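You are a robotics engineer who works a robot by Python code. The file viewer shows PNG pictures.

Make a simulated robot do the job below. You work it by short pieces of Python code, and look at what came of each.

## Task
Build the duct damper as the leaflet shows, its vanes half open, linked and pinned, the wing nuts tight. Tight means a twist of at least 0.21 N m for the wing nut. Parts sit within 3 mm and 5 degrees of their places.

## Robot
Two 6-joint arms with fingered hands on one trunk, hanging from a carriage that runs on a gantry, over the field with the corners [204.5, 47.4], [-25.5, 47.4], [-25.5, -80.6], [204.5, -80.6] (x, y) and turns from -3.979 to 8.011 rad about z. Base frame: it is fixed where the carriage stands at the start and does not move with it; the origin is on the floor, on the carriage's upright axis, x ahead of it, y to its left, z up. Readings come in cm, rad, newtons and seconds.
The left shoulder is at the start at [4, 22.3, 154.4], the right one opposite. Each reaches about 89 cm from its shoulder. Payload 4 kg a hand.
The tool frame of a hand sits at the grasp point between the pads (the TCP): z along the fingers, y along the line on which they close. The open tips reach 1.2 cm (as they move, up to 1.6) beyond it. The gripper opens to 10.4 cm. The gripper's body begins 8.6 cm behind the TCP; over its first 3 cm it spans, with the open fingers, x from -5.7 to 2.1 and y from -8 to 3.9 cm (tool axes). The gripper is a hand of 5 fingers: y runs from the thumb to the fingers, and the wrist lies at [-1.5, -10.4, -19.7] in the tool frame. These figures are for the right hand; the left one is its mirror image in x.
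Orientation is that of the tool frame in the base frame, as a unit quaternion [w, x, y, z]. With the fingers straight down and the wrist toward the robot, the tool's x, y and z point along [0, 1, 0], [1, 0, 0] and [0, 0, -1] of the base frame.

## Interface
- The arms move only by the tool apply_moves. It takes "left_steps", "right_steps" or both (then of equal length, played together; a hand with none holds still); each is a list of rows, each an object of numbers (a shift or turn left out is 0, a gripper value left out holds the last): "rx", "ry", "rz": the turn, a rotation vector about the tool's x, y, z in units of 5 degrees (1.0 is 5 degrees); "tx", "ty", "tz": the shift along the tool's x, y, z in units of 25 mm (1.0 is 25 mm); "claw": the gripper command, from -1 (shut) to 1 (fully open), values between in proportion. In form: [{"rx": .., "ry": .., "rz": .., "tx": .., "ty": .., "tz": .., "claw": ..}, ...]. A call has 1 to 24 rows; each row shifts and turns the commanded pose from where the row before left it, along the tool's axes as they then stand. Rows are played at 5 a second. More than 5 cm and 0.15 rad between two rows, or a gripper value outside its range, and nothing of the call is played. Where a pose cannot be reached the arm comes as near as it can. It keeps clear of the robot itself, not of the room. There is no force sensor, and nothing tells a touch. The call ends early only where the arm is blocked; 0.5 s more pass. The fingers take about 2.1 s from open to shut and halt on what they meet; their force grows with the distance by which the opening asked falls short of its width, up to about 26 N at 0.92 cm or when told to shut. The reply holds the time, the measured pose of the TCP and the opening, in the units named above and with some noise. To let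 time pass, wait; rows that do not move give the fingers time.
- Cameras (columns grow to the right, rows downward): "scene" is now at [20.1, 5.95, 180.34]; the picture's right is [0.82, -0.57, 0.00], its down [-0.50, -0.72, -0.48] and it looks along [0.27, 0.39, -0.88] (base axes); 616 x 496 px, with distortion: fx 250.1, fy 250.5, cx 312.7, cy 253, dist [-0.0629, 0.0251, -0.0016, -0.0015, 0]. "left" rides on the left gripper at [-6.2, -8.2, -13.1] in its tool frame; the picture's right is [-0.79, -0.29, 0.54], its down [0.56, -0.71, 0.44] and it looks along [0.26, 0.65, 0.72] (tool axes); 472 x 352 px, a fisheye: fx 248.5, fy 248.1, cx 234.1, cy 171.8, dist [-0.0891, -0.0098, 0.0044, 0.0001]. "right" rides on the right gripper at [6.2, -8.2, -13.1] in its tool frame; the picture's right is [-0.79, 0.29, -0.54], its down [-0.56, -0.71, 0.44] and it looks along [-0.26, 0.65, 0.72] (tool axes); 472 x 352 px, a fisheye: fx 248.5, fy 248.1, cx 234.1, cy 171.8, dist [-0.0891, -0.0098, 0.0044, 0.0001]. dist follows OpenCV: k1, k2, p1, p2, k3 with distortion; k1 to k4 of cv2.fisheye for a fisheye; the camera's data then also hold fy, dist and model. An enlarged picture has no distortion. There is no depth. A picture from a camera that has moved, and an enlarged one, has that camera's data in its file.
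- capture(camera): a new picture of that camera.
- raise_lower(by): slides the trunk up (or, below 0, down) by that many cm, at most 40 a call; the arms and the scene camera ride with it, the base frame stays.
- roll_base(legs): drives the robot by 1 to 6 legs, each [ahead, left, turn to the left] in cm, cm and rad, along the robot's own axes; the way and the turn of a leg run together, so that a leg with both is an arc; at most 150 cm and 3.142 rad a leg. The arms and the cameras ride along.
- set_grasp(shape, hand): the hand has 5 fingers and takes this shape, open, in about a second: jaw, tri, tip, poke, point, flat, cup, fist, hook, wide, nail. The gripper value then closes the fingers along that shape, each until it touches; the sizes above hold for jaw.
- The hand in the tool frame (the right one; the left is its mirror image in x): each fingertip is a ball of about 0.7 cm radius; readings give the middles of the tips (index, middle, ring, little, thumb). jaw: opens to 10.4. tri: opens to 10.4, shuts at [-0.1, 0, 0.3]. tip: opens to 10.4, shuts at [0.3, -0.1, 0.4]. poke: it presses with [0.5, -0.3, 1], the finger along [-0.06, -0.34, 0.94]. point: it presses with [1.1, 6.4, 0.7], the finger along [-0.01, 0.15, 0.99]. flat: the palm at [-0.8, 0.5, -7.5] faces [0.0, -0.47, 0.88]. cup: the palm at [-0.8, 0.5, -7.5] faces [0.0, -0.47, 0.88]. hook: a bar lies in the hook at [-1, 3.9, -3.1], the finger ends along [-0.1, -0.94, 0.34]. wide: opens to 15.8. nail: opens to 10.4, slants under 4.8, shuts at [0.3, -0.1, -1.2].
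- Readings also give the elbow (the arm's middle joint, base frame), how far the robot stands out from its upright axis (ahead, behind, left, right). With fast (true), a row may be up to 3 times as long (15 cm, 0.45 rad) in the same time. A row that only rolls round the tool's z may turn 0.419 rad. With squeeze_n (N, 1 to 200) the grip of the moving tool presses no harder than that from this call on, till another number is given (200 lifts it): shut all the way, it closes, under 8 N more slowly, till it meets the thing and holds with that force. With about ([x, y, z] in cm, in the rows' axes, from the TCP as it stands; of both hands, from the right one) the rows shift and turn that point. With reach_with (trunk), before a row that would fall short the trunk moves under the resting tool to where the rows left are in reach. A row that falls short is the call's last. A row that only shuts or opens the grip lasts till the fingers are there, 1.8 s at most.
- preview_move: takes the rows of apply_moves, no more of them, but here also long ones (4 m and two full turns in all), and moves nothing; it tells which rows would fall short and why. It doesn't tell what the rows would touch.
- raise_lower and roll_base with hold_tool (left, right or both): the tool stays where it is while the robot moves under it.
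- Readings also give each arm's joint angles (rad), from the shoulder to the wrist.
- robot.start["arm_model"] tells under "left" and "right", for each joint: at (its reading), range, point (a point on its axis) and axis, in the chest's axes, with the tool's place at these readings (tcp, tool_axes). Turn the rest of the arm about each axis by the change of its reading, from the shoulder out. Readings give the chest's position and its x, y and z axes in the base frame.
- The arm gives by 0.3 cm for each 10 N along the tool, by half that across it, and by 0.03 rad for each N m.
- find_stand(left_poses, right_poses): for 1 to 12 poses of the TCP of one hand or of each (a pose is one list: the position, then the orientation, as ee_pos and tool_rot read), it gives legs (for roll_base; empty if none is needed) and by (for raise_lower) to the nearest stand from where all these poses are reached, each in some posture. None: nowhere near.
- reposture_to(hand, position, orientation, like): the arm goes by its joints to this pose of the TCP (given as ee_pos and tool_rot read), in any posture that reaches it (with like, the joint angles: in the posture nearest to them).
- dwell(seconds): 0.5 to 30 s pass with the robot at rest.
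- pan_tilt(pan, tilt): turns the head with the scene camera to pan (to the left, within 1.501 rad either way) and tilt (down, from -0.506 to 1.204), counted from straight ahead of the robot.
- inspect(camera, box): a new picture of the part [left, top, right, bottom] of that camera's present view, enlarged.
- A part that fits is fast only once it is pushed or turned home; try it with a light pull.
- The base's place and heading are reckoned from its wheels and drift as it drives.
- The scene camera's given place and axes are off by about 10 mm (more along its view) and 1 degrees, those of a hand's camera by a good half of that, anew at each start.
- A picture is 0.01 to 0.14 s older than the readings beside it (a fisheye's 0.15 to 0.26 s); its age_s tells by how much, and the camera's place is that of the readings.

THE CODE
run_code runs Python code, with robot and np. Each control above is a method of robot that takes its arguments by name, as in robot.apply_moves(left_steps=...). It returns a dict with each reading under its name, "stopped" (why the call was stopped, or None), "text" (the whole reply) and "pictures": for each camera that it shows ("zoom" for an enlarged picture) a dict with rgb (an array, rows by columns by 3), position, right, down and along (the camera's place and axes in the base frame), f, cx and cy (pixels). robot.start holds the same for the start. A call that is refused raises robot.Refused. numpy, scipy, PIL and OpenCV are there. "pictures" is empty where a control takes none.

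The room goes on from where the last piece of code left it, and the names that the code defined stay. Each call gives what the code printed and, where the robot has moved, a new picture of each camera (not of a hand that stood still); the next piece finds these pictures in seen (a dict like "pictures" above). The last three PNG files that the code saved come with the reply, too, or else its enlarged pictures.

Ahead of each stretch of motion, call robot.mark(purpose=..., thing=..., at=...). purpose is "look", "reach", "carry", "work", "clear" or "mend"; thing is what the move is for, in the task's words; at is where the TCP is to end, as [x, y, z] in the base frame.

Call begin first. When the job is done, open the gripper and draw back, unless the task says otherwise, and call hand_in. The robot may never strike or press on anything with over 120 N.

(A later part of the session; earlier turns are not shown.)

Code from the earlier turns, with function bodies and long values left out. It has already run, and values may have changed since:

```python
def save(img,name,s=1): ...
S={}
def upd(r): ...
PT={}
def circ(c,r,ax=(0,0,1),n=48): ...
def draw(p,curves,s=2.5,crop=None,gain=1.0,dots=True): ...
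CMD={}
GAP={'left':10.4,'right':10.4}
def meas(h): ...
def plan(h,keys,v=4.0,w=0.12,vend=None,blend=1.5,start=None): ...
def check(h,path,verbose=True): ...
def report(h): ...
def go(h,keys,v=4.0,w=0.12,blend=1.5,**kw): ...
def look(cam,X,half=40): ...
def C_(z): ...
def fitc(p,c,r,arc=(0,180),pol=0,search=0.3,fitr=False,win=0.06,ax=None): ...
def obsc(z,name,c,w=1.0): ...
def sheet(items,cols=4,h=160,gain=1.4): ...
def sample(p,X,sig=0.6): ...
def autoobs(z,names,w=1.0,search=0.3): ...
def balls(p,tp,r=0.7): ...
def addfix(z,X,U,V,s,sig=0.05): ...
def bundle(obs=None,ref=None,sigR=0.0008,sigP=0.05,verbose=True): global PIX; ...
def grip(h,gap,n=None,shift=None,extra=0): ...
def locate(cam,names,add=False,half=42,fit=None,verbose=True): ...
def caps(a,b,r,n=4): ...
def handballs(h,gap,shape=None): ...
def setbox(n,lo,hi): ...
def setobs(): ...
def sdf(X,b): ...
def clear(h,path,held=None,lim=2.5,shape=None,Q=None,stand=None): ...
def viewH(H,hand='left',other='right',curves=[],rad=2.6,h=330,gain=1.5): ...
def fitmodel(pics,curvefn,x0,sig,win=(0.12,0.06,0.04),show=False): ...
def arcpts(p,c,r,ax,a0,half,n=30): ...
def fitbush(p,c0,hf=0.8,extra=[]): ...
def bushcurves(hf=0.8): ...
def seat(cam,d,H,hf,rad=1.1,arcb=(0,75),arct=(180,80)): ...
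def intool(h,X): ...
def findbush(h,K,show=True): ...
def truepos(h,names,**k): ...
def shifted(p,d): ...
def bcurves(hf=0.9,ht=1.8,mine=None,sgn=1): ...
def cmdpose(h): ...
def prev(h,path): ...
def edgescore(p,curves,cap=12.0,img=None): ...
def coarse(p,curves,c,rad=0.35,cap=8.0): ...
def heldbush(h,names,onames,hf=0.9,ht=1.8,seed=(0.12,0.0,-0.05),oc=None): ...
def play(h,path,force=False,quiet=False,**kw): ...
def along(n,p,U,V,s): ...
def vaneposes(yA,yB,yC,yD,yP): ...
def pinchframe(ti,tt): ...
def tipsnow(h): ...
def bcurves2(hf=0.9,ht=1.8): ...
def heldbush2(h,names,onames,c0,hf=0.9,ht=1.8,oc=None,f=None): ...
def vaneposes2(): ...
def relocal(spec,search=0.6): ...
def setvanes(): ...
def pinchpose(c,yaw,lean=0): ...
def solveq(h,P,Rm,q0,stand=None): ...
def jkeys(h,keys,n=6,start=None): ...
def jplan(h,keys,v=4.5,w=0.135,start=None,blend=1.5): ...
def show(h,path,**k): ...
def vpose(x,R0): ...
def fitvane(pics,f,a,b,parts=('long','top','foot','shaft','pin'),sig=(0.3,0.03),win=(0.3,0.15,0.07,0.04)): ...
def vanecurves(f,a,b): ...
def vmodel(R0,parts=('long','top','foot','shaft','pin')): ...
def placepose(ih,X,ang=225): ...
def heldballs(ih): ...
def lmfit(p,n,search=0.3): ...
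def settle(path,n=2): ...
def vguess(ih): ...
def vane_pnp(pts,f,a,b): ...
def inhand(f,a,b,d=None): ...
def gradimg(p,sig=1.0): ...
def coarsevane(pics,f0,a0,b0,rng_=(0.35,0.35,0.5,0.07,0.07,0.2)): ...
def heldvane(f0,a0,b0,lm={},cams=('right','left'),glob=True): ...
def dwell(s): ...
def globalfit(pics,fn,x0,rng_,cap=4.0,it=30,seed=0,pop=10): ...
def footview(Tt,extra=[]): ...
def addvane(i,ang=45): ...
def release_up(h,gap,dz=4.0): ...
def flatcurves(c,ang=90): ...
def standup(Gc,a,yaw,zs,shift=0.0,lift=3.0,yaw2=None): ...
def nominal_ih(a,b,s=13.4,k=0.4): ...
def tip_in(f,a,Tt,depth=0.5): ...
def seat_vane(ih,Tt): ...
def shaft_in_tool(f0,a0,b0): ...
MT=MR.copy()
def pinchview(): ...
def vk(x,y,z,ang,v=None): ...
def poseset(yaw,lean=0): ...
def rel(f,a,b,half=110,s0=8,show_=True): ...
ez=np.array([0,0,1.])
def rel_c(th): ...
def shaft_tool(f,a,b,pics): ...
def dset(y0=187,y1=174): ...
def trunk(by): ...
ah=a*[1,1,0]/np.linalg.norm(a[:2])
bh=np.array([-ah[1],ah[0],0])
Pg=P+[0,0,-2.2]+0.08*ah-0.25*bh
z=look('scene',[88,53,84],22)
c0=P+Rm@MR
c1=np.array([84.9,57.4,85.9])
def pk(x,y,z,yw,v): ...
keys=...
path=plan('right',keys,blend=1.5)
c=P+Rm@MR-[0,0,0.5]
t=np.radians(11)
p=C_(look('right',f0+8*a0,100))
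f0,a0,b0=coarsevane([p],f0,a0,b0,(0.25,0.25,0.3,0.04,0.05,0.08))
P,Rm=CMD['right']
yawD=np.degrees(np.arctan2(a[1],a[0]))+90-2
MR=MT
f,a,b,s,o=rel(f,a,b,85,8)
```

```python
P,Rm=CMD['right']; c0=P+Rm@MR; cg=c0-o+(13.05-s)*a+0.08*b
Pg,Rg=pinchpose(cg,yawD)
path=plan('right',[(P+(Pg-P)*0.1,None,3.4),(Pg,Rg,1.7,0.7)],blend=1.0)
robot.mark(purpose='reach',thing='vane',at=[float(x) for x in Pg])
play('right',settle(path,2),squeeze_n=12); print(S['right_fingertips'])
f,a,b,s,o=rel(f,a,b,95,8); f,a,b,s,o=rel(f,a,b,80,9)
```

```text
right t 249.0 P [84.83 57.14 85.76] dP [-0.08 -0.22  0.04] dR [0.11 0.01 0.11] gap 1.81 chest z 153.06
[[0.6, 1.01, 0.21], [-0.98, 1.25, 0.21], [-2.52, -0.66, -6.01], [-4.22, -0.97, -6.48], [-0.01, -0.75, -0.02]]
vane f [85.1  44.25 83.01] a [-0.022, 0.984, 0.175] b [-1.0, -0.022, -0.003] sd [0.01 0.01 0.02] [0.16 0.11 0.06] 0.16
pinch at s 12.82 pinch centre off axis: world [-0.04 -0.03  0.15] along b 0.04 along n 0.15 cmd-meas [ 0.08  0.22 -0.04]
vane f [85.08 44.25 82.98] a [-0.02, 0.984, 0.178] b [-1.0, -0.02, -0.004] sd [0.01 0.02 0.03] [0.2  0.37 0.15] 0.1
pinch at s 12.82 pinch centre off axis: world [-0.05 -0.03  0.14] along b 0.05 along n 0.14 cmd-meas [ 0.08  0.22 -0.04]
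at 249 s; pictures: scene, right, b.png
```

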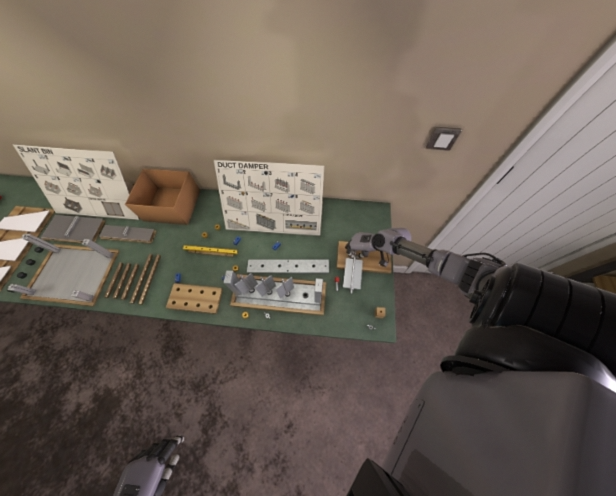

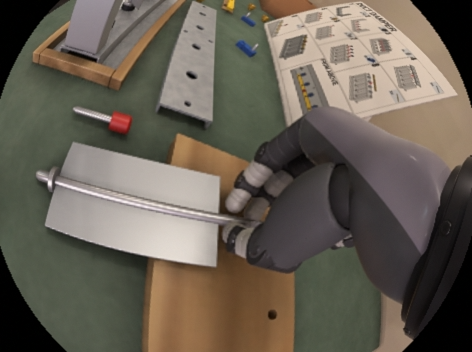

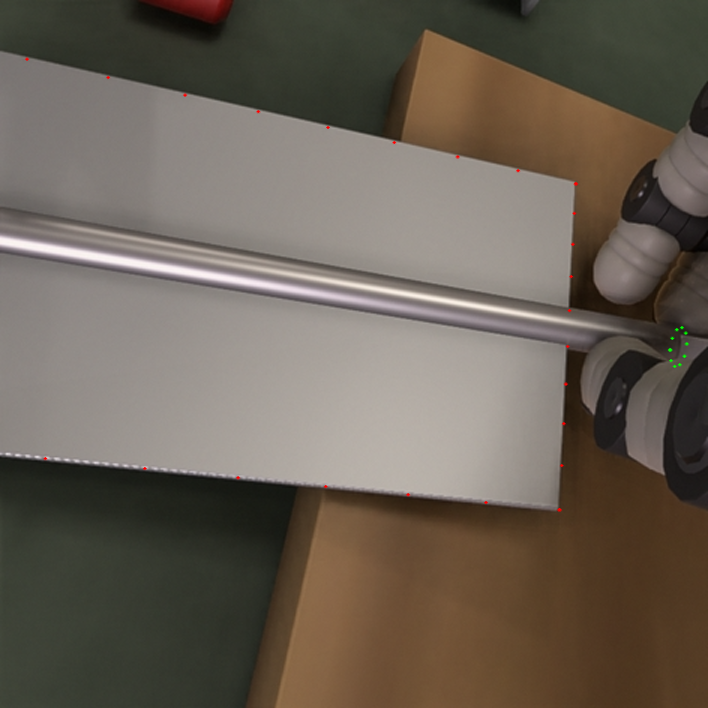

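```python
P,Rm=CMD['right']; n=np.cross(a,b); Pg=P+0.22*a-0.17*n
robot.mark(purpose='reach',thing='vane',at=[float(x) for x in Pg])
play('right',[(Pg,Rm,None)]*3); print(S['right_fingertips'])
f,a,b,s,o=rel(f,a,b,80,9); pinchview()
```

```text
right t 250.1 P [84.9  57.42 85.55] dP [-0.01 -0.19 -0.05] dR [0.21 0.08 0.11] gap 1.7 chest z 153.05
[[0.71, 1.45, 0.43], [-1.01, 1.5, 0.5], [-2.66, -0.62, -5.71], [-4.25, -0.98, -6.33], [-0.06, -1.51, 0.25]]
vane f [84.87 44.34 82.5 ] a [0.002, 0.972, 0.235] b [-0.999, -0.011, 0.052] sd [0.04 0.06 0.14] [0.9  1.49 0.57] 0.07
pinch at s 13.06 pinch centre off axis: world [-0.05  0.09 -0.38] along b 0.03 along n -0.39 cmd-meas [0.01 0.19 0.05]
at 250 s; pictures: scene, right, b.png, a.png
```

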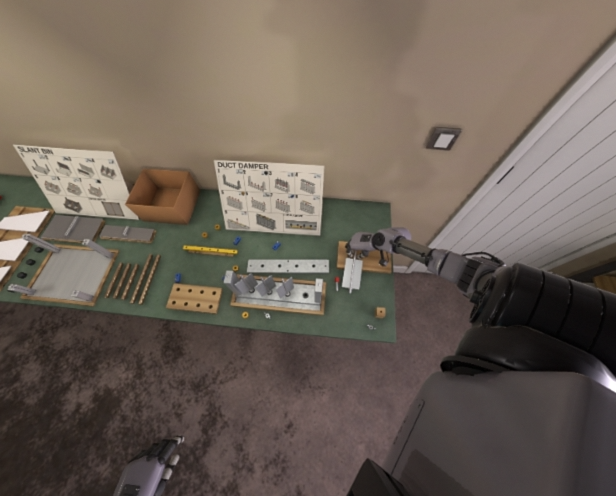

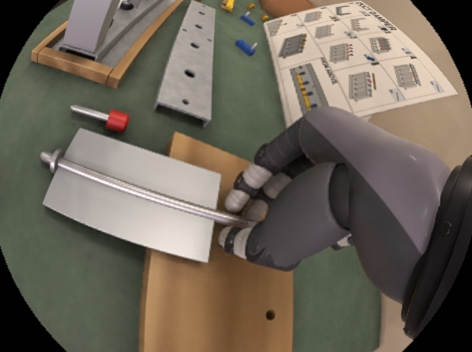

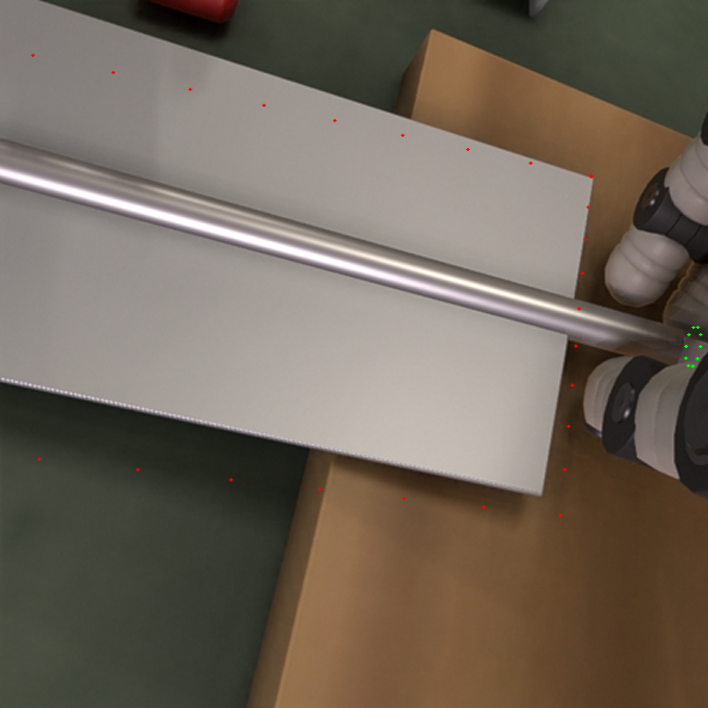

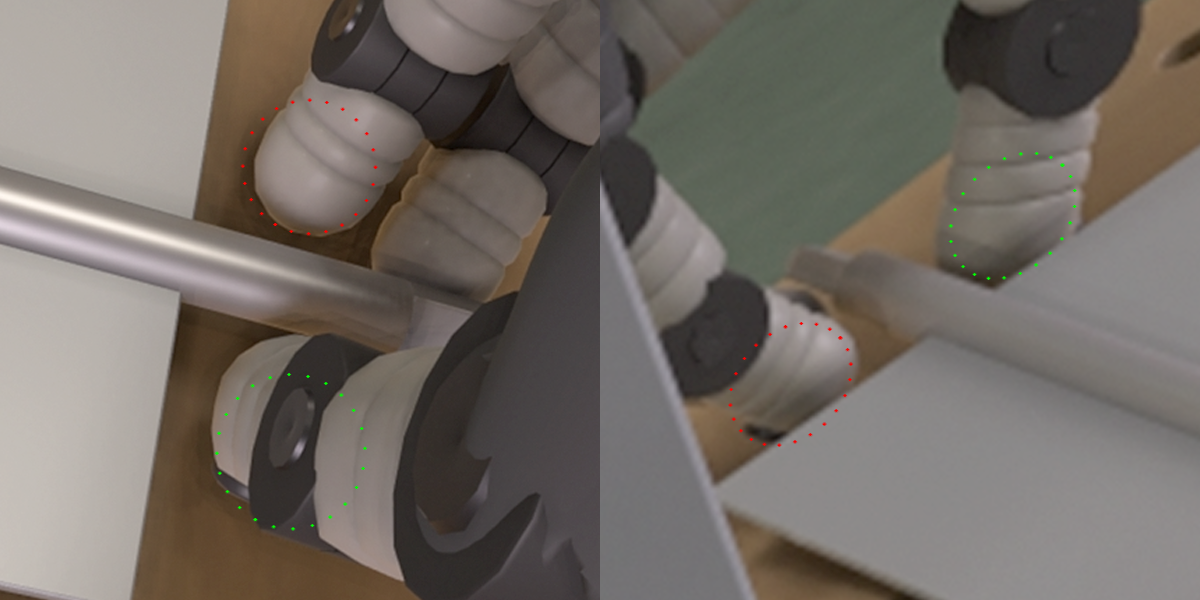

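```python
def refit(yawdeg,inc,s0=13.1,dz=0.0):
    P,Rm=meas('right'); c=P+Rm@MR-[0,0,dz]; t=np.radians(inc); y=np.radians(yawdeg); a0=np.array([np.cos(t)*np.cos(y),np.cos(t)*np.sin(y),np.sin(t)]); b0=np.array([-np.sin(y),np.cos(y),0]); f0=c-s0*a0
    p=C_(look('right',f0+8*a0,100)); f0,a0,b0=coarsevane([p],f0,a0,b0,(0.3,0.3,0.25,0.04,0.06,0.08))
    r=rel(f0,a0,b0,95,8); print('direction',np.degrees(np.arctan2(r[1][1],r[1][0])).round(1),'incline',np.degrees(np.arcsin(r[1][2])).round(1)); return r
f,a,b,s,o=refit(85,10.5); f,a,b,s,o=rel(f,a,b,80,9); print(yawD)
```

```text
coarse score 1.0
vane f [83.64 44.29 82.8 ] a [0.077, 0.981, 0.175] b [-0.997, 0.077, 0.01] sd [0.01 0.   0.01] [0.15 0.11 0.06] 0.14
pinch at s 13.11 pinch centre off axis: world [ 0.19 -0.03  0.09] along b -0.19 along n 0.09 cmd-meas [0.01 0.19 0.05]
direction 85.5 incline 10.1
vane f [83.63 44.3  82.77] a [0.078, 0.981, 0.176] b [-0.997, 0.077, 0.013] sd [0.01 0.03 0.04] [0.16 0.44 0.16] 0.07
pinch at s 13.1 pinch centre off axis: world [ 0.2  -0.04  0.11] along b -0.2 along n 0.12 cmd-meas [0.01 0.19 0.05]
178.91132364464374
at 250 s; pictures: b.png
```

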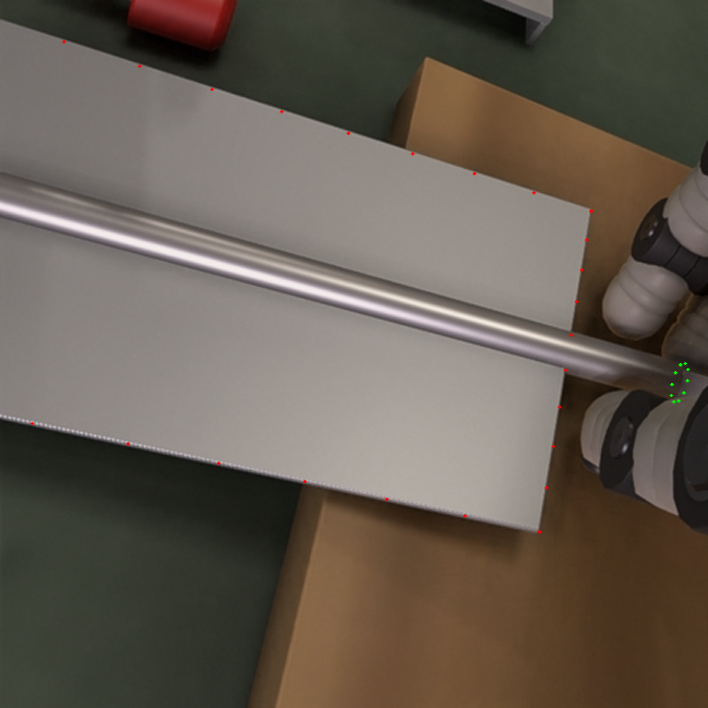

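```python
P,Rm=CMD['right']; n=np.cross(a,b); Pg=P+0.25*b-0.13*n
robot.mark(purpose='reach',thing='vane',at=[float(x) for x in Pg])
play('right',[(Pg,Rm,None)]*2)
f,a,b,s,o=rel(f,a,b,80,9); dl=o@n
if -0.13<dl<0.07:
    play('right',[(Pg,Rm,0)]+[(Pg,Rm,None)]*3,squeeze_n=5); print(S['right_fingertips'])
    f,a,b,s,o=refit(87,10.3); pinchview()
```

```text
right t 250.7 P [84.66 57.62 85.43] dP [-0.   -0.03 -0.04] dR [0.21 0.08 0.11] gap 1.82 chest z 153.06
vane f [83.56 44.37 82.78] a [0.078, 0.981, 0.176] b [-0.997, 0.077, 0.011] sd [0.01 0.03 0.04] [0.16 0.44 0.17] 0.06
pinch at s 13.19 pinch centre off axis: world [ 0.03  0.   -0.03] along b -0.03 along n -0.03 cmd-meas [0.   0.03 0.04]
right t 252.6 P [84.65 57.59 85.4 ] dP [-0.01 -0.06 -0.07] dR [0.11 0.01 0.11] gap 0.13 chest z 153.05
[[0.62, 0.44, 0.43], [-1.02, 0.35, 0.32], [-2.79, -0.58, -6.21], [-4.17, -0.94, -6.72], [0.07, -0.77, 0.16]]
coarse score 1.0
vane f [83.69 44.19 82.87] a [0.056, 0.976, 0.21] b [-0.998, 0.058, -0.002] sd [0.01 0.01 0.01] [0.15 0.13 0.07] 0.17
pinch at s 13.29 pinch centre off axis: world [ 0.15  0.12 -0.61] along b -0.15 along n -0.63 cmd-meas [0.01 0.06 0.07]
direction 86.7 incline 12.1
at 253 s; pictures: scene, right, b.png, a.png
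```

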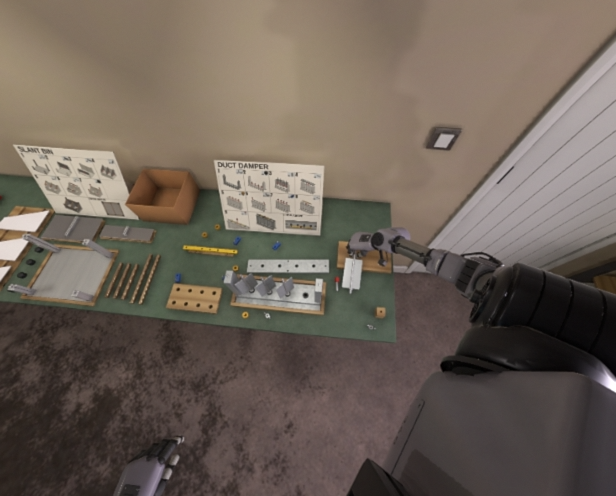

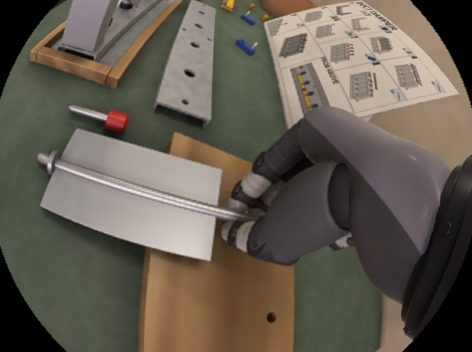

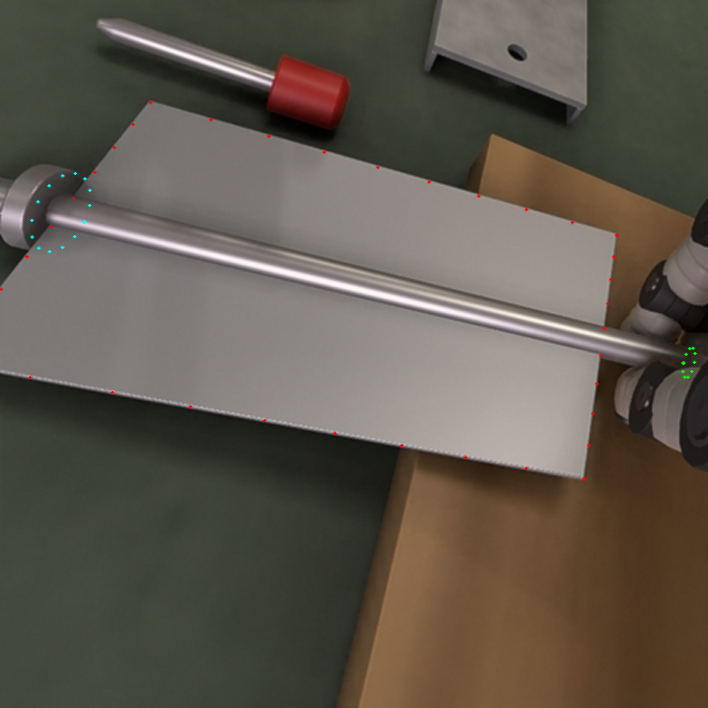

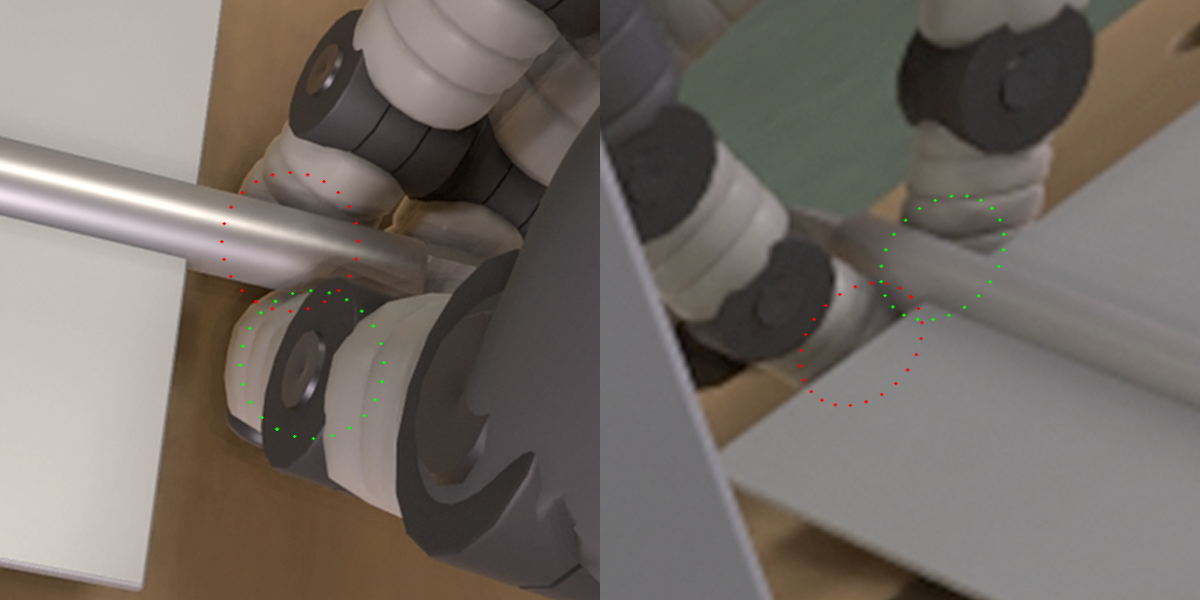

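```python
P,Rm=CMD['right']; c0=P+Rm@MR; n=np.cross(a,b); yawD=175.5
Pg,Rg=pinchpose(c0+0.11*n+0.05*b-0.1*a,yawD,-10)
robot.mark(purpose='mend',thing='vane',at=[float(x) for x in Pg])
play('right',[(P,Rm,1.9),(P,Rm,None)]+[(p,r,None) for p,r,g in plan('right',[(Pg,Rg,None)],w=0.07,blend=0)]+[(Pg,Rg,None)]*2)
print(S['right_fingertips']); f,a,b,s,o=refit(86.5,10.2); f,a,b,s,o=rel(f,a,b,80,9)
```

```text
right t 255.1 P [84.62 57.45 85.46] dP [ 0.   -0.01 -0.14] dR [-0.2  -0.14  0.15] gap 1.81 chest z 153.06
[[0.62, 1.67, 0.31], [-1.07, 1.66, 0.5], [-2.62, -0.75, -5.6], [-4.18, -0.91, -6.18], [-0.03, -1.85, 0.23]]
coarse score 0.96
vane f [83.89 44.46 82.89] a [0.067, 0.981, 0.184] b [-0.998, 0.069, -0.005] sd [0.01 0.01 0.02] [0.16 0.12 0.09] 0.17
pinch at s 12.96 pinch centre off axis: world [-0.2   0.06 -0.23] along b 0.21 along n -0.23 cmd-meas [-0.    0.01  0.14]
direction 86.1 incline 10.6
vane f [83.87 44.47 82.86] a [0.068, 0.98, 0.186] b [-0.998, 0.07, -0.003] sd [0.01 0.02 0.02] [0.18 0.26 0.14] 0.07
pinch at s 12.95 pinch centre off axis: world [-0.2   0.05 -0.21] along b 0.21 along n -0.21 cmd-meas [-0.    0.01  0.14]
at 255 s; pictures: scene, right, b.png
```

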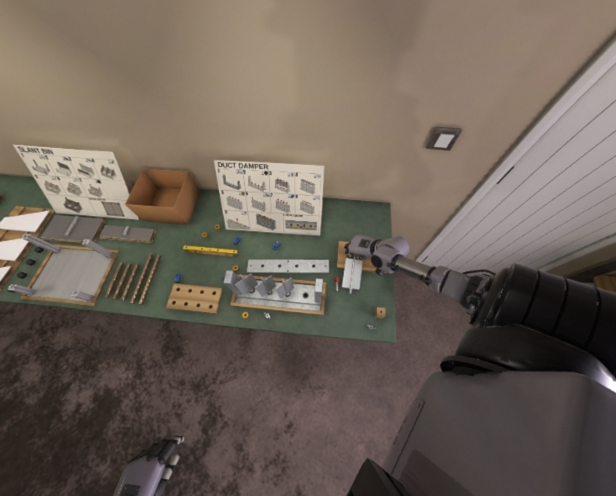

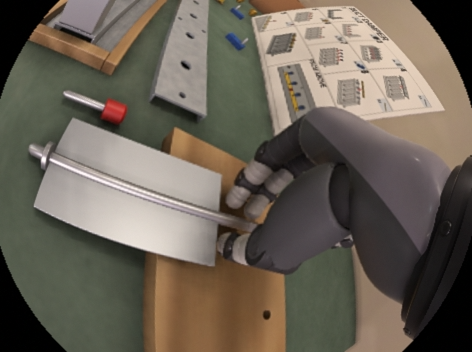

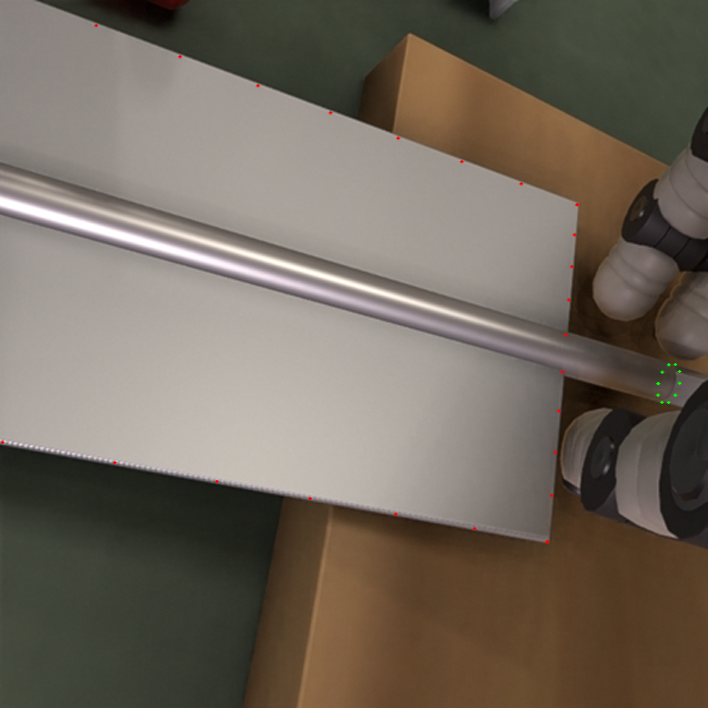

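```python
P,Rm=CMD['right']; n=np.cross(a,b); Pg=P-0.12*b+0.23*n+0.1*a
robot.mark(purpose='reach',thing='vane',at=[float(x) for x in Pg])
play('right',[(Pg,Rm,None)]*3)
f,a,b,s,o=rel(f,a,b,80,9); dl=o@n
if -0.03<dl<0.13:
    play('right',[(Pg,Rm,0)]+[(Pg,Rm,None)]*3,squeeze_n=5); print(S['right_fingertips'])
    f,a,b,s,o=refit(86,10.5); pinchview()
```

```text
right t 255.8 P [84.66 57.39 85.76] dP [-0.08 -0.12 -0.09] dR [-0.2  -0.14  0.15] gap 1.81 chest z 153.06
vane f [83.82 44.46 82.95] a [0.069, 0.981, 0.179] b [-0.997, 0.071, -0.007] sd [0.02 0.05 0.06] [0.2  0.57 0.17] 0.11
pinch at s 12.94 pinch centre off axis: world [-0.12 -0.01  0.09] along b 0.12 along n 0.1 cmd-meas [0.08 0.12 0.09]
right t 257.5 P [84.66 57.39 85.78] dP [-0.08 -0.12 -0.07] dR [-0.2  -0.14  0.15] gap 0.07 chest z 153.06
[[0.64, 0.83, 0.49], [-1.07, 1.11, 0.43], [-2.65, -0.68, -6.1], [-4.22, -0.97, -6.75], [0.01, -0.89, 0.28]]
coarse score 0.98
vane f [82.3  44.36 82.94] a [0.173, 0.969, 0.175] b [-0.985, 0.169, 0.038] sd [0.01 0.01 0.02] [0.17 0.13 0.1 ] 0.16
pinch at s 13.23 pinch centre off axis: world [ 0.01 -0.02  0.12] along b -0.01 along n 0.12 cmd-meas [0.08 0.12 0.07]
direction 79.9 incline 10.1
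at 258 s; pictures: scene, right, b.png, a.png
```

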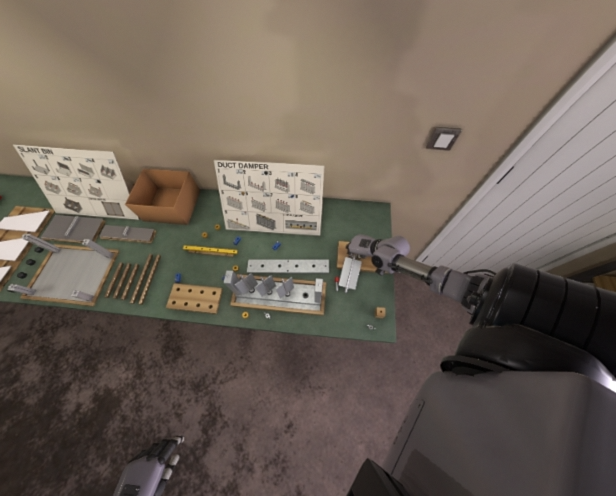

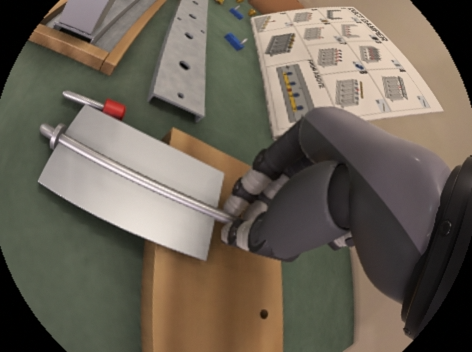

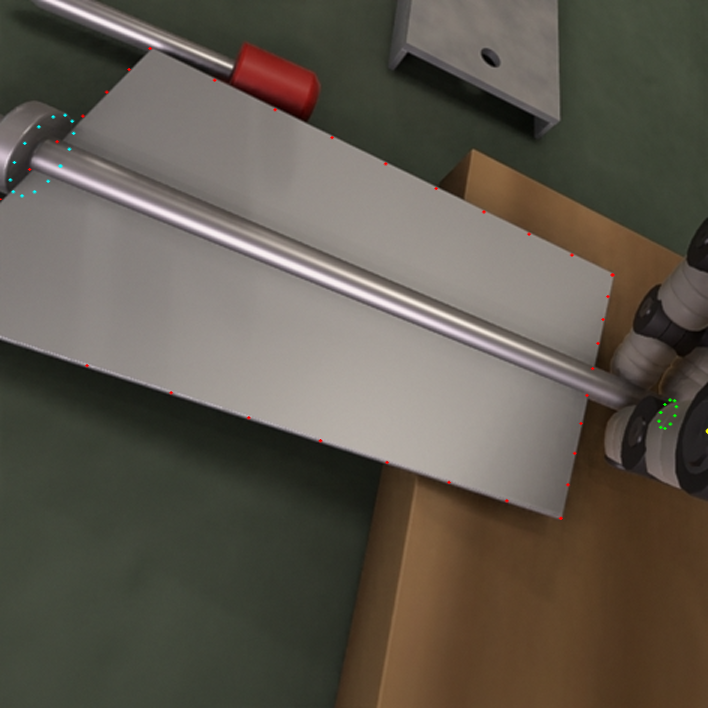

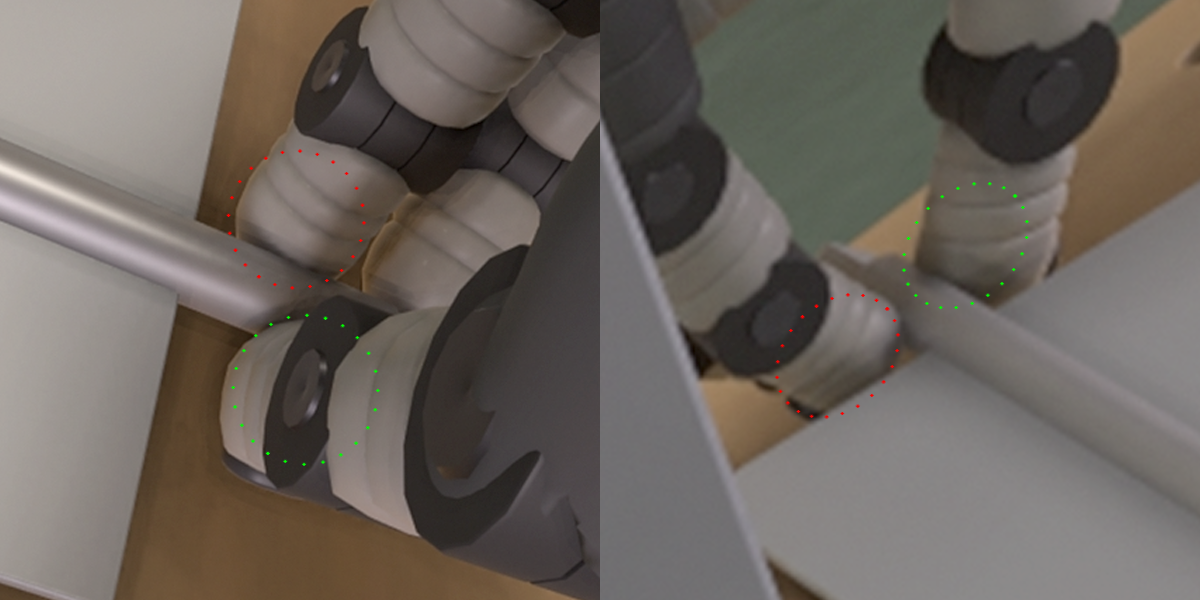

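```python
P0,Rm=CMD['right']; c0=P0+Rm@MR; ah=np.r_[a[:2],0]/np.linalg.norm(a[:2]); t0=10.1
def relD(th):
    t=np.radians(th); return (1.9+13.23+0.15*(th-t0)/80)*(np.cos(t)*ah+np.sin(t)*ez)-0.42*np.clip((th-t0)/13,0,1)*ez
arc=[(*pinchpose(c0+relD(th)-relD(t0),yawD,-10+10*np.clip((th-50)/39.5,0,1)),None) for th in(11.5,15,21,29,38,48,58,67,75,82,87,89.5)]
Pe,Re,_=arc[-1]; arc+=[(Pe+[0,0,dz],Re,None) for dz in(0.4,1.3,2.3,2.9,3.0,3.0)]
ok=check('right',arc); clear('right',arc); print(Pe,prev('right',arc))
if ok and prev('right',arc)==['every row is in reach']:
    robot.mark(purpose='carry',thing='vane',at=[float(x) for x in arc[-1][0]])
    play('right',arc); print(S['right_fingertips'])
    P,Rm=CMD['right']; c=P+Rm@MR
    f,a,b,pics=heldvane(c-[0,0,13.4],np.array([0,0,1.]),np.array([-ah[1],ah[0],0])); shaft_tool(f,a,b,pics)
```

```text
rows 18 err 0.02 margins [0.34 0.72 0.39 1.98 1.43 2.42] min|q6| 0.29 max dq [0.06 0.03 0.1  0.14 0.05 0.16] end q [-0.81  0.64  2.13  0.26 -0.57  0.3 ]
clear {'fingers-rack': (1.0, 0), 'thumb-rack': (1.0, 0)}
[82.15 43.04 98.01] ['every row is in reach']
right t 261.5 P [ 82.22  42.92 100.97] dP [ 0.07 -0.12 -0.04] dR [-0.21 -0.03 -0.33] gap 0.0 chest z 153.05
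[[0.53, 0.57, 0.31], [-1.05, 0.77, 0.31], [-2.71, -0.5, -6.41], [-4.34, -0.79, -6.85], [0.05, -0.69, 0.29]]
coarse score 0.91
vane f [81.57 42.85 86.91] a [0.024, 0.02, 1.0] b [-0.984, 0.175, 0.02] sd [0.01 0.02 0.01] [0.13 0.07 0.1 ] 0.5
tilt deg [1.37 1.15] blade angle 169.9 foot tip [81.52 42.8  84.76] pinch at s 13.74 off axis [ 0.18 -0.38  0.  ]
vane f [81.62 42.78 86.98] a [0.021, 0.029, 0.999] b [-0.987, 0.161, 0.016] sd [0.02 0.04 0.05] [0.19 0.09 0.16] 0.18
shaft in the tool frame [-0.13  0.38  0.36] at s 13.65 tips [[0.53, 0.57, 0.31], [-1.05, 0.77, 0.31], [-2.71, -0.5, -6.41], [-4.34, -0.79, -6.85], [0.05, -0.69, 0.29]]
at 261 s; pictures: scene, right, a.png
```

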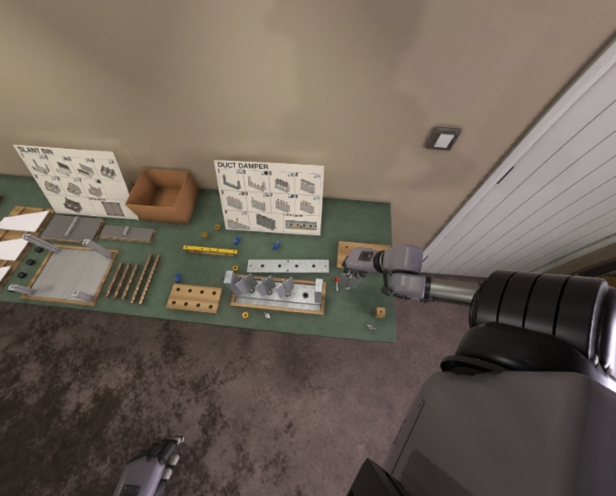

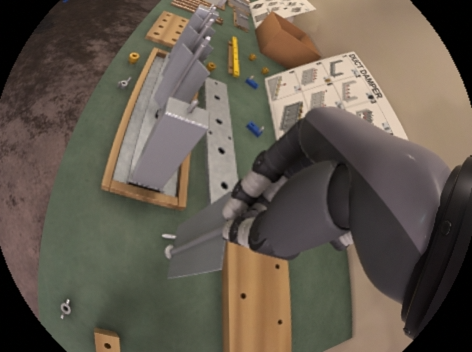

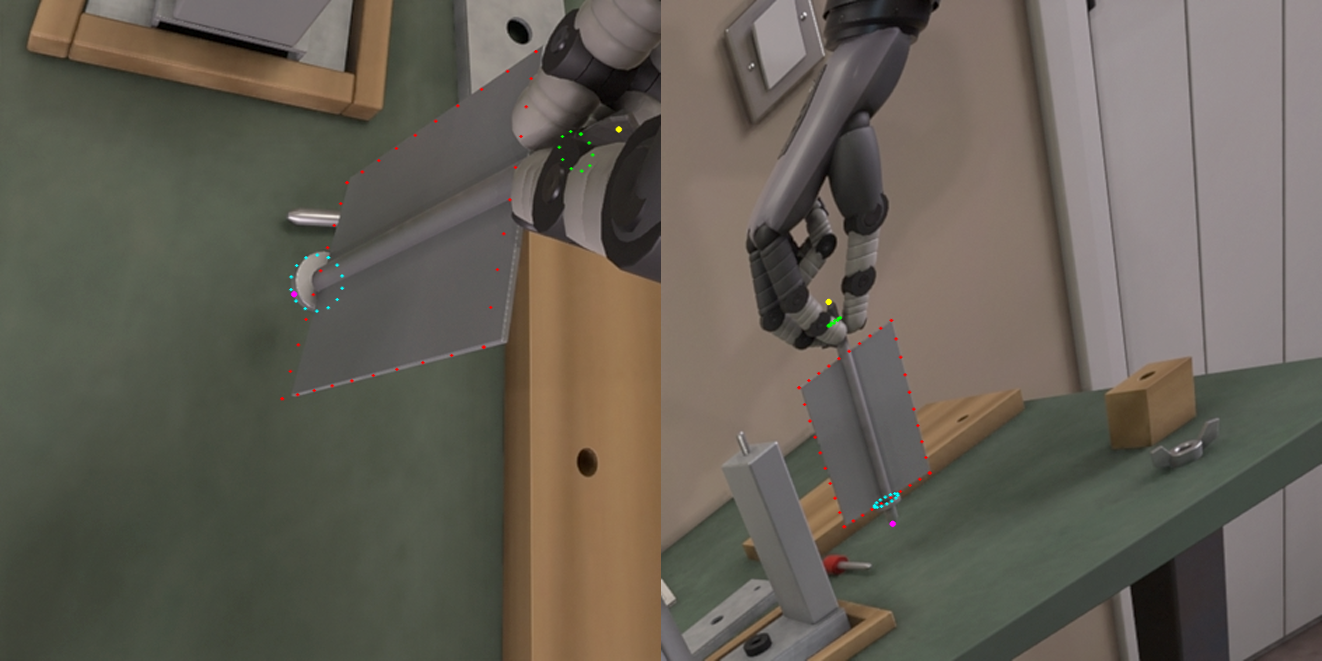

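```python
cA=f+13.6*a+[0,0.15,0]; a2=np.array([a[0]*0.5,a[1]*0.5,1.]); a2/=np.linalg.norm(a2); b2=b-a2*(a2@b); b2/=np.linalg.norm(b2)
ih=inhand(cA-13.6*a2,a2,b2); Tt=PT['H4']+[0,0,0.9]
keys=[vk(78,46.5,86.4,180),vk(69.5,47.0,86.5,208),vk(66.6,43.5,86.3,223,2.2),vk(Tt[0],Tt[1],Tt[2]+0.65,225,1.3)]
path=plan('right',keys,v=3.0,w=0.11,blend=2.2)
ok=check('right',path); clear('right',path,held=heldballs(ih))
if ok:
    robot.mark(purpose='carry',thing='vane',at=[float(x) for x in path[-1][0]])
    play('right',settle(path,3)); print(S['right_fingertips'])
    f,a,b,pics=heldvane(**vguess(ih),lm={'right':'Y2 RH3 RH4 T3','left':'Y2 Y3'}); shaft_tool(f,a,b,pics); print(Tt)
    footview(Tt)
```

```text
rows 14 err 0.01 margins [0.36 0.53 0.39 1.83 0.61 2.03] min|q6| 0.58 max dq [0.1  0.06 0.05 0.16 0.11 0.19] end q [-0.15  0.36  1.96  0.92 -1.4  -0.98]
clear {'held-frame': (1.5, 12), 'held-blade3': (2.2, 9), 'thumb-postR': (2.4, 13), 'held-postR': (1.2, 13), 'held-tray': (2.2, 12)}
right t 264.9 P [ 66.73  39.15 101.82] dP [-0.07 -0.12 -0.14] dR [ 0.04 -0.02 -0.07] gap 0.0 chest z 153.05
[[0.53, 0.57, 0.31], [-1.05, 0.77, 0.31], [-2.71, -0.5, -6.41], [-4.34, -0.79, -6.85], [0.05, -0.69, 0.29]]
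poor Y2 0.012 0.5
poor T3 0.038 0.6666666666666666
locate right [ 0.24 -0.04 -0.08] sd [0.04 0.04 0.08] res {'RH3': 0.014, 'RH4': 0.021}
locate left [-0.1   0.04  0.09] sd [0.03 0.09 0.05] res {'Y2': 0.018, 'Y3': 0.028}
coarse score 0.84
vane f [66.42 39.35 87.74] a [0.003, 0.001, 1.0] b [-0.68, -0.734, 0.003] sd [0.01 0.01 0.01] [0.07 0.08 0.09] 0.44
tilt deg [0.18 0.04] blade angle 227.2 foot tip [66.41 39.35 85.59] pinch at s 13.86 off axis [ 0.54 -0.32 -0.  ]
vane f [66.32 39.4  87.79] a [0.003, 0.001, 1.0] b [-0.682, -0.732, 0.003] sd [0.06 0.01 0.07] [0.08 0.22 0.22] 0.18
shaft in the tool frame [-0.43  0.15  0.36] at s 13.68 tips [[0.53, 0.57, 0.31], [-1.05, 0.77, 0.31], [-2.71, -0.5, -6.41], [-4.34, -0.79, -6.85], [0.05, -0.69, 0.29]]
[66.47 39.2  85.05]
at 265 s; pictures: scene, right, a.png, b.png
```

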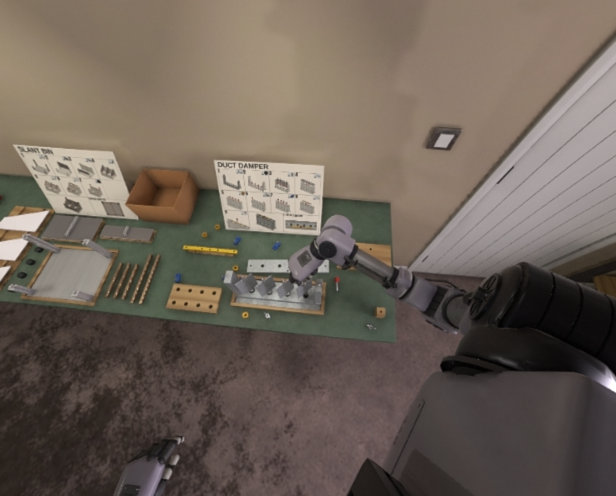

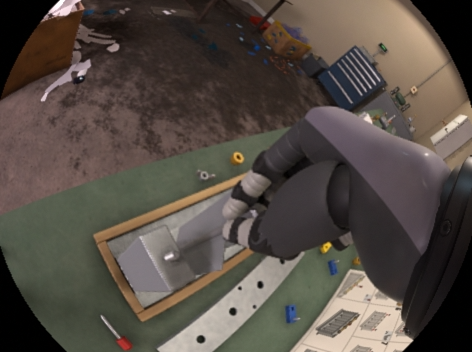

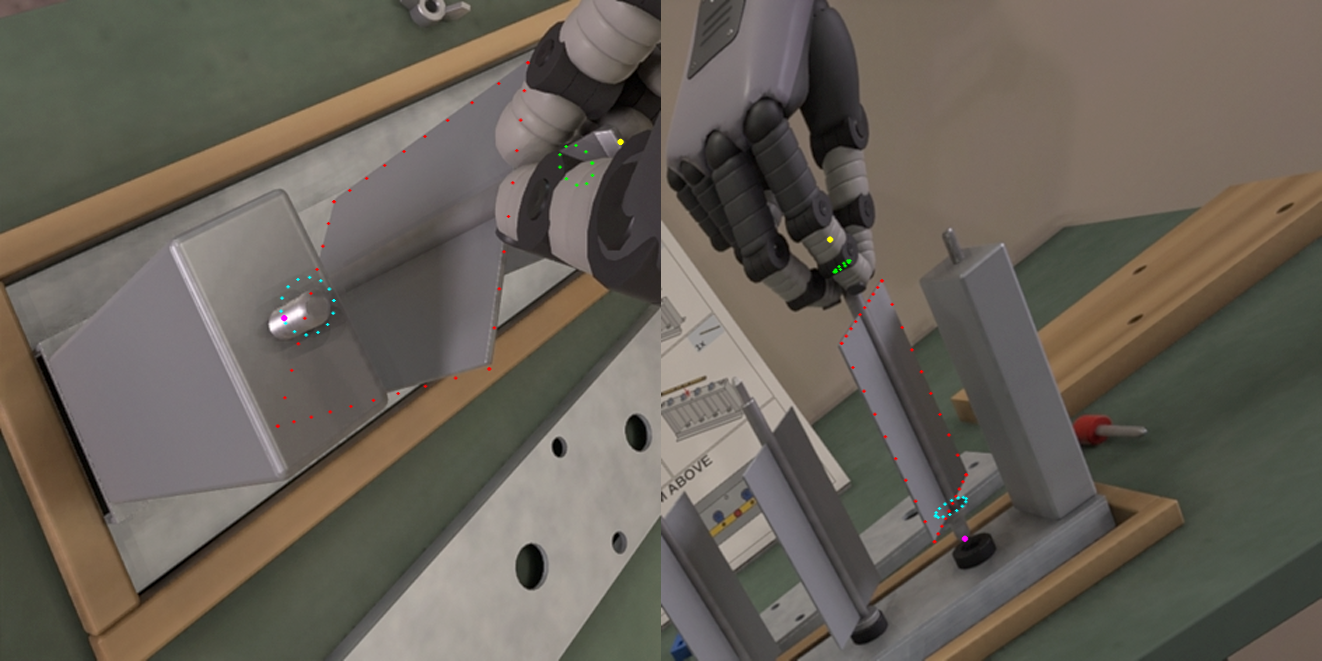

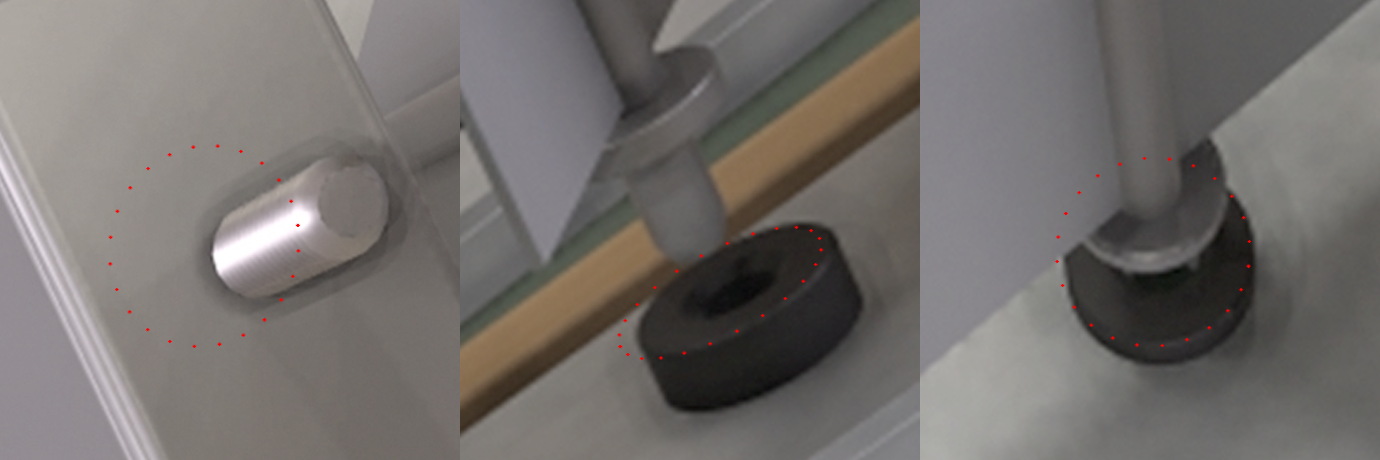

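```python
print(PT['T4'],PT['H4'])
zl=look('left',Tt+[0,0,2.5],14); zs=look('scene',Tt+[0,0,2.5],14)
out=[]
for z in(zl,zs):
    p=C_(z); c,r,e,ok=lmfit(p,'T4',0.4); print(c-PT['T4'],r,e,ok); out.append((p,c))
save(np.hstack([draw(p,[circ(c,1.1,n=24)]+vanecurves(f,a,b),1.4,gain=1.4)[:660] for p,c in out]),'a.png')
```

```text
[66.52 39.26 84.96] [66.47 39.2  84.15]
[ 0.1  -0.13  0.  ] 1.1 0.016017797630656017 0.9833333333333333
[ 0.04 -0.08  0.  ] 1.1 0.03327062902579177 0.7666666666666667
at 265 s; pictures: a.png
```

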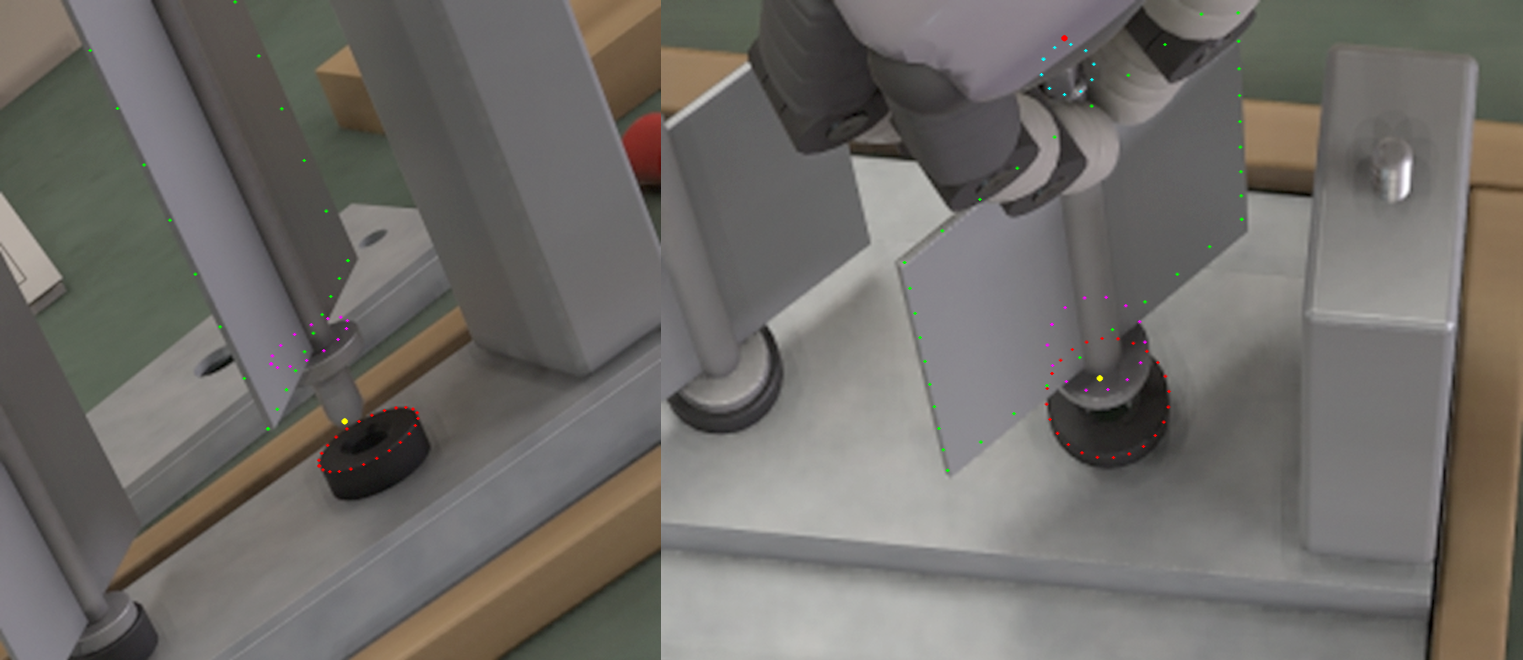

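```python
def vane_ls(f,a,b):
    pics=[]
    for cam,hf in(('left',36),('scene',20)):
        p=C_(look(cam,Tt+[0,0,2.5],14)); c,r,e,ok=lmfit(p,'T4',0.4); d=(PT['T4']-c) if ok>0.6 else DL4[cam]; DL4[cam]=d
        pics.append(shifted(C_(look(cam,f+5*a,hf)),d))
    f,a,b=fitvane(pics,f,a,b,('long','top','foot','pin'),sig=(0.2,0.03),win=(0.15,0.07,0.04))
    print('tilt',np.degrees(a[:2]),'angle',np.degrees(np.arctan2(b[1],b[0]))%360,'foot tip',f-2.15*a,'to bush',(f-2.15*a-PT['T4'])[:2])
    save(np.hstack([draw(p,vanecurves(f,a,b),1.3,gain=1.3)[:610] for p in pics]),'a.png'); return f,a,b
DL4={}
f,a,b=vane_ls(f,a,b); Tt=np.r_[(PT['T4'][:2]+PT['H4'][:2])/2,85.05]
if np.linalg.norm((f-2.15*a-Tt)[:2])<0.5:
    path,sh=tip_in(f,a,Tt,0.45); robot.mark(purpose='carry',thing='vane',at=[float(x) for x in path[-1][0]])
    play('right',path); print(S['right_fingertips'])
    f,a,b=vane_ls(f+sh,a,b); footview(Tt)
```

```text
vane f [66.42 39.34 87.69] a [-0.002, -0.005, 1.0] b [-0.688, -0.726, -0.006] sd [0.   0.01 0.01] [0.06 0.04 0.07] 0.82
tilt [-0.14 -0.31] angle 226.55396478833302 foot tip [66.43 39.35 85.54] to bush [-0.09  0.09]
right t 266.8 P [ 66.85  39.12 100.98] dP [-0.02 -0.03 -0.04] dR [ 0.04 -0.02 -0.07] gap 0.0 chest z 153.05
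[[0.53, 0.57, 0.31], [-1.05, 0.77, 0.31], [-2.71, -0.5, -6.41], [-4.34, -0.79, -6.85], [0.05, -0.69, 0.29]]
vane f [66.56 39.4  86.68] a [-0.007, -0.008, 1.0] b [-0.698, -0.716, -0.01] sd [0.01 0.01 0.01] [0.08 0.04 0.09] 0.44
tilt [-0.37 -0.44] angle 225.76762841456795 foot tip [66.58 39.42 84.53] to bush [0.06 0.15]
at 267 s; pictures: scene, right, a.png, b.png
```

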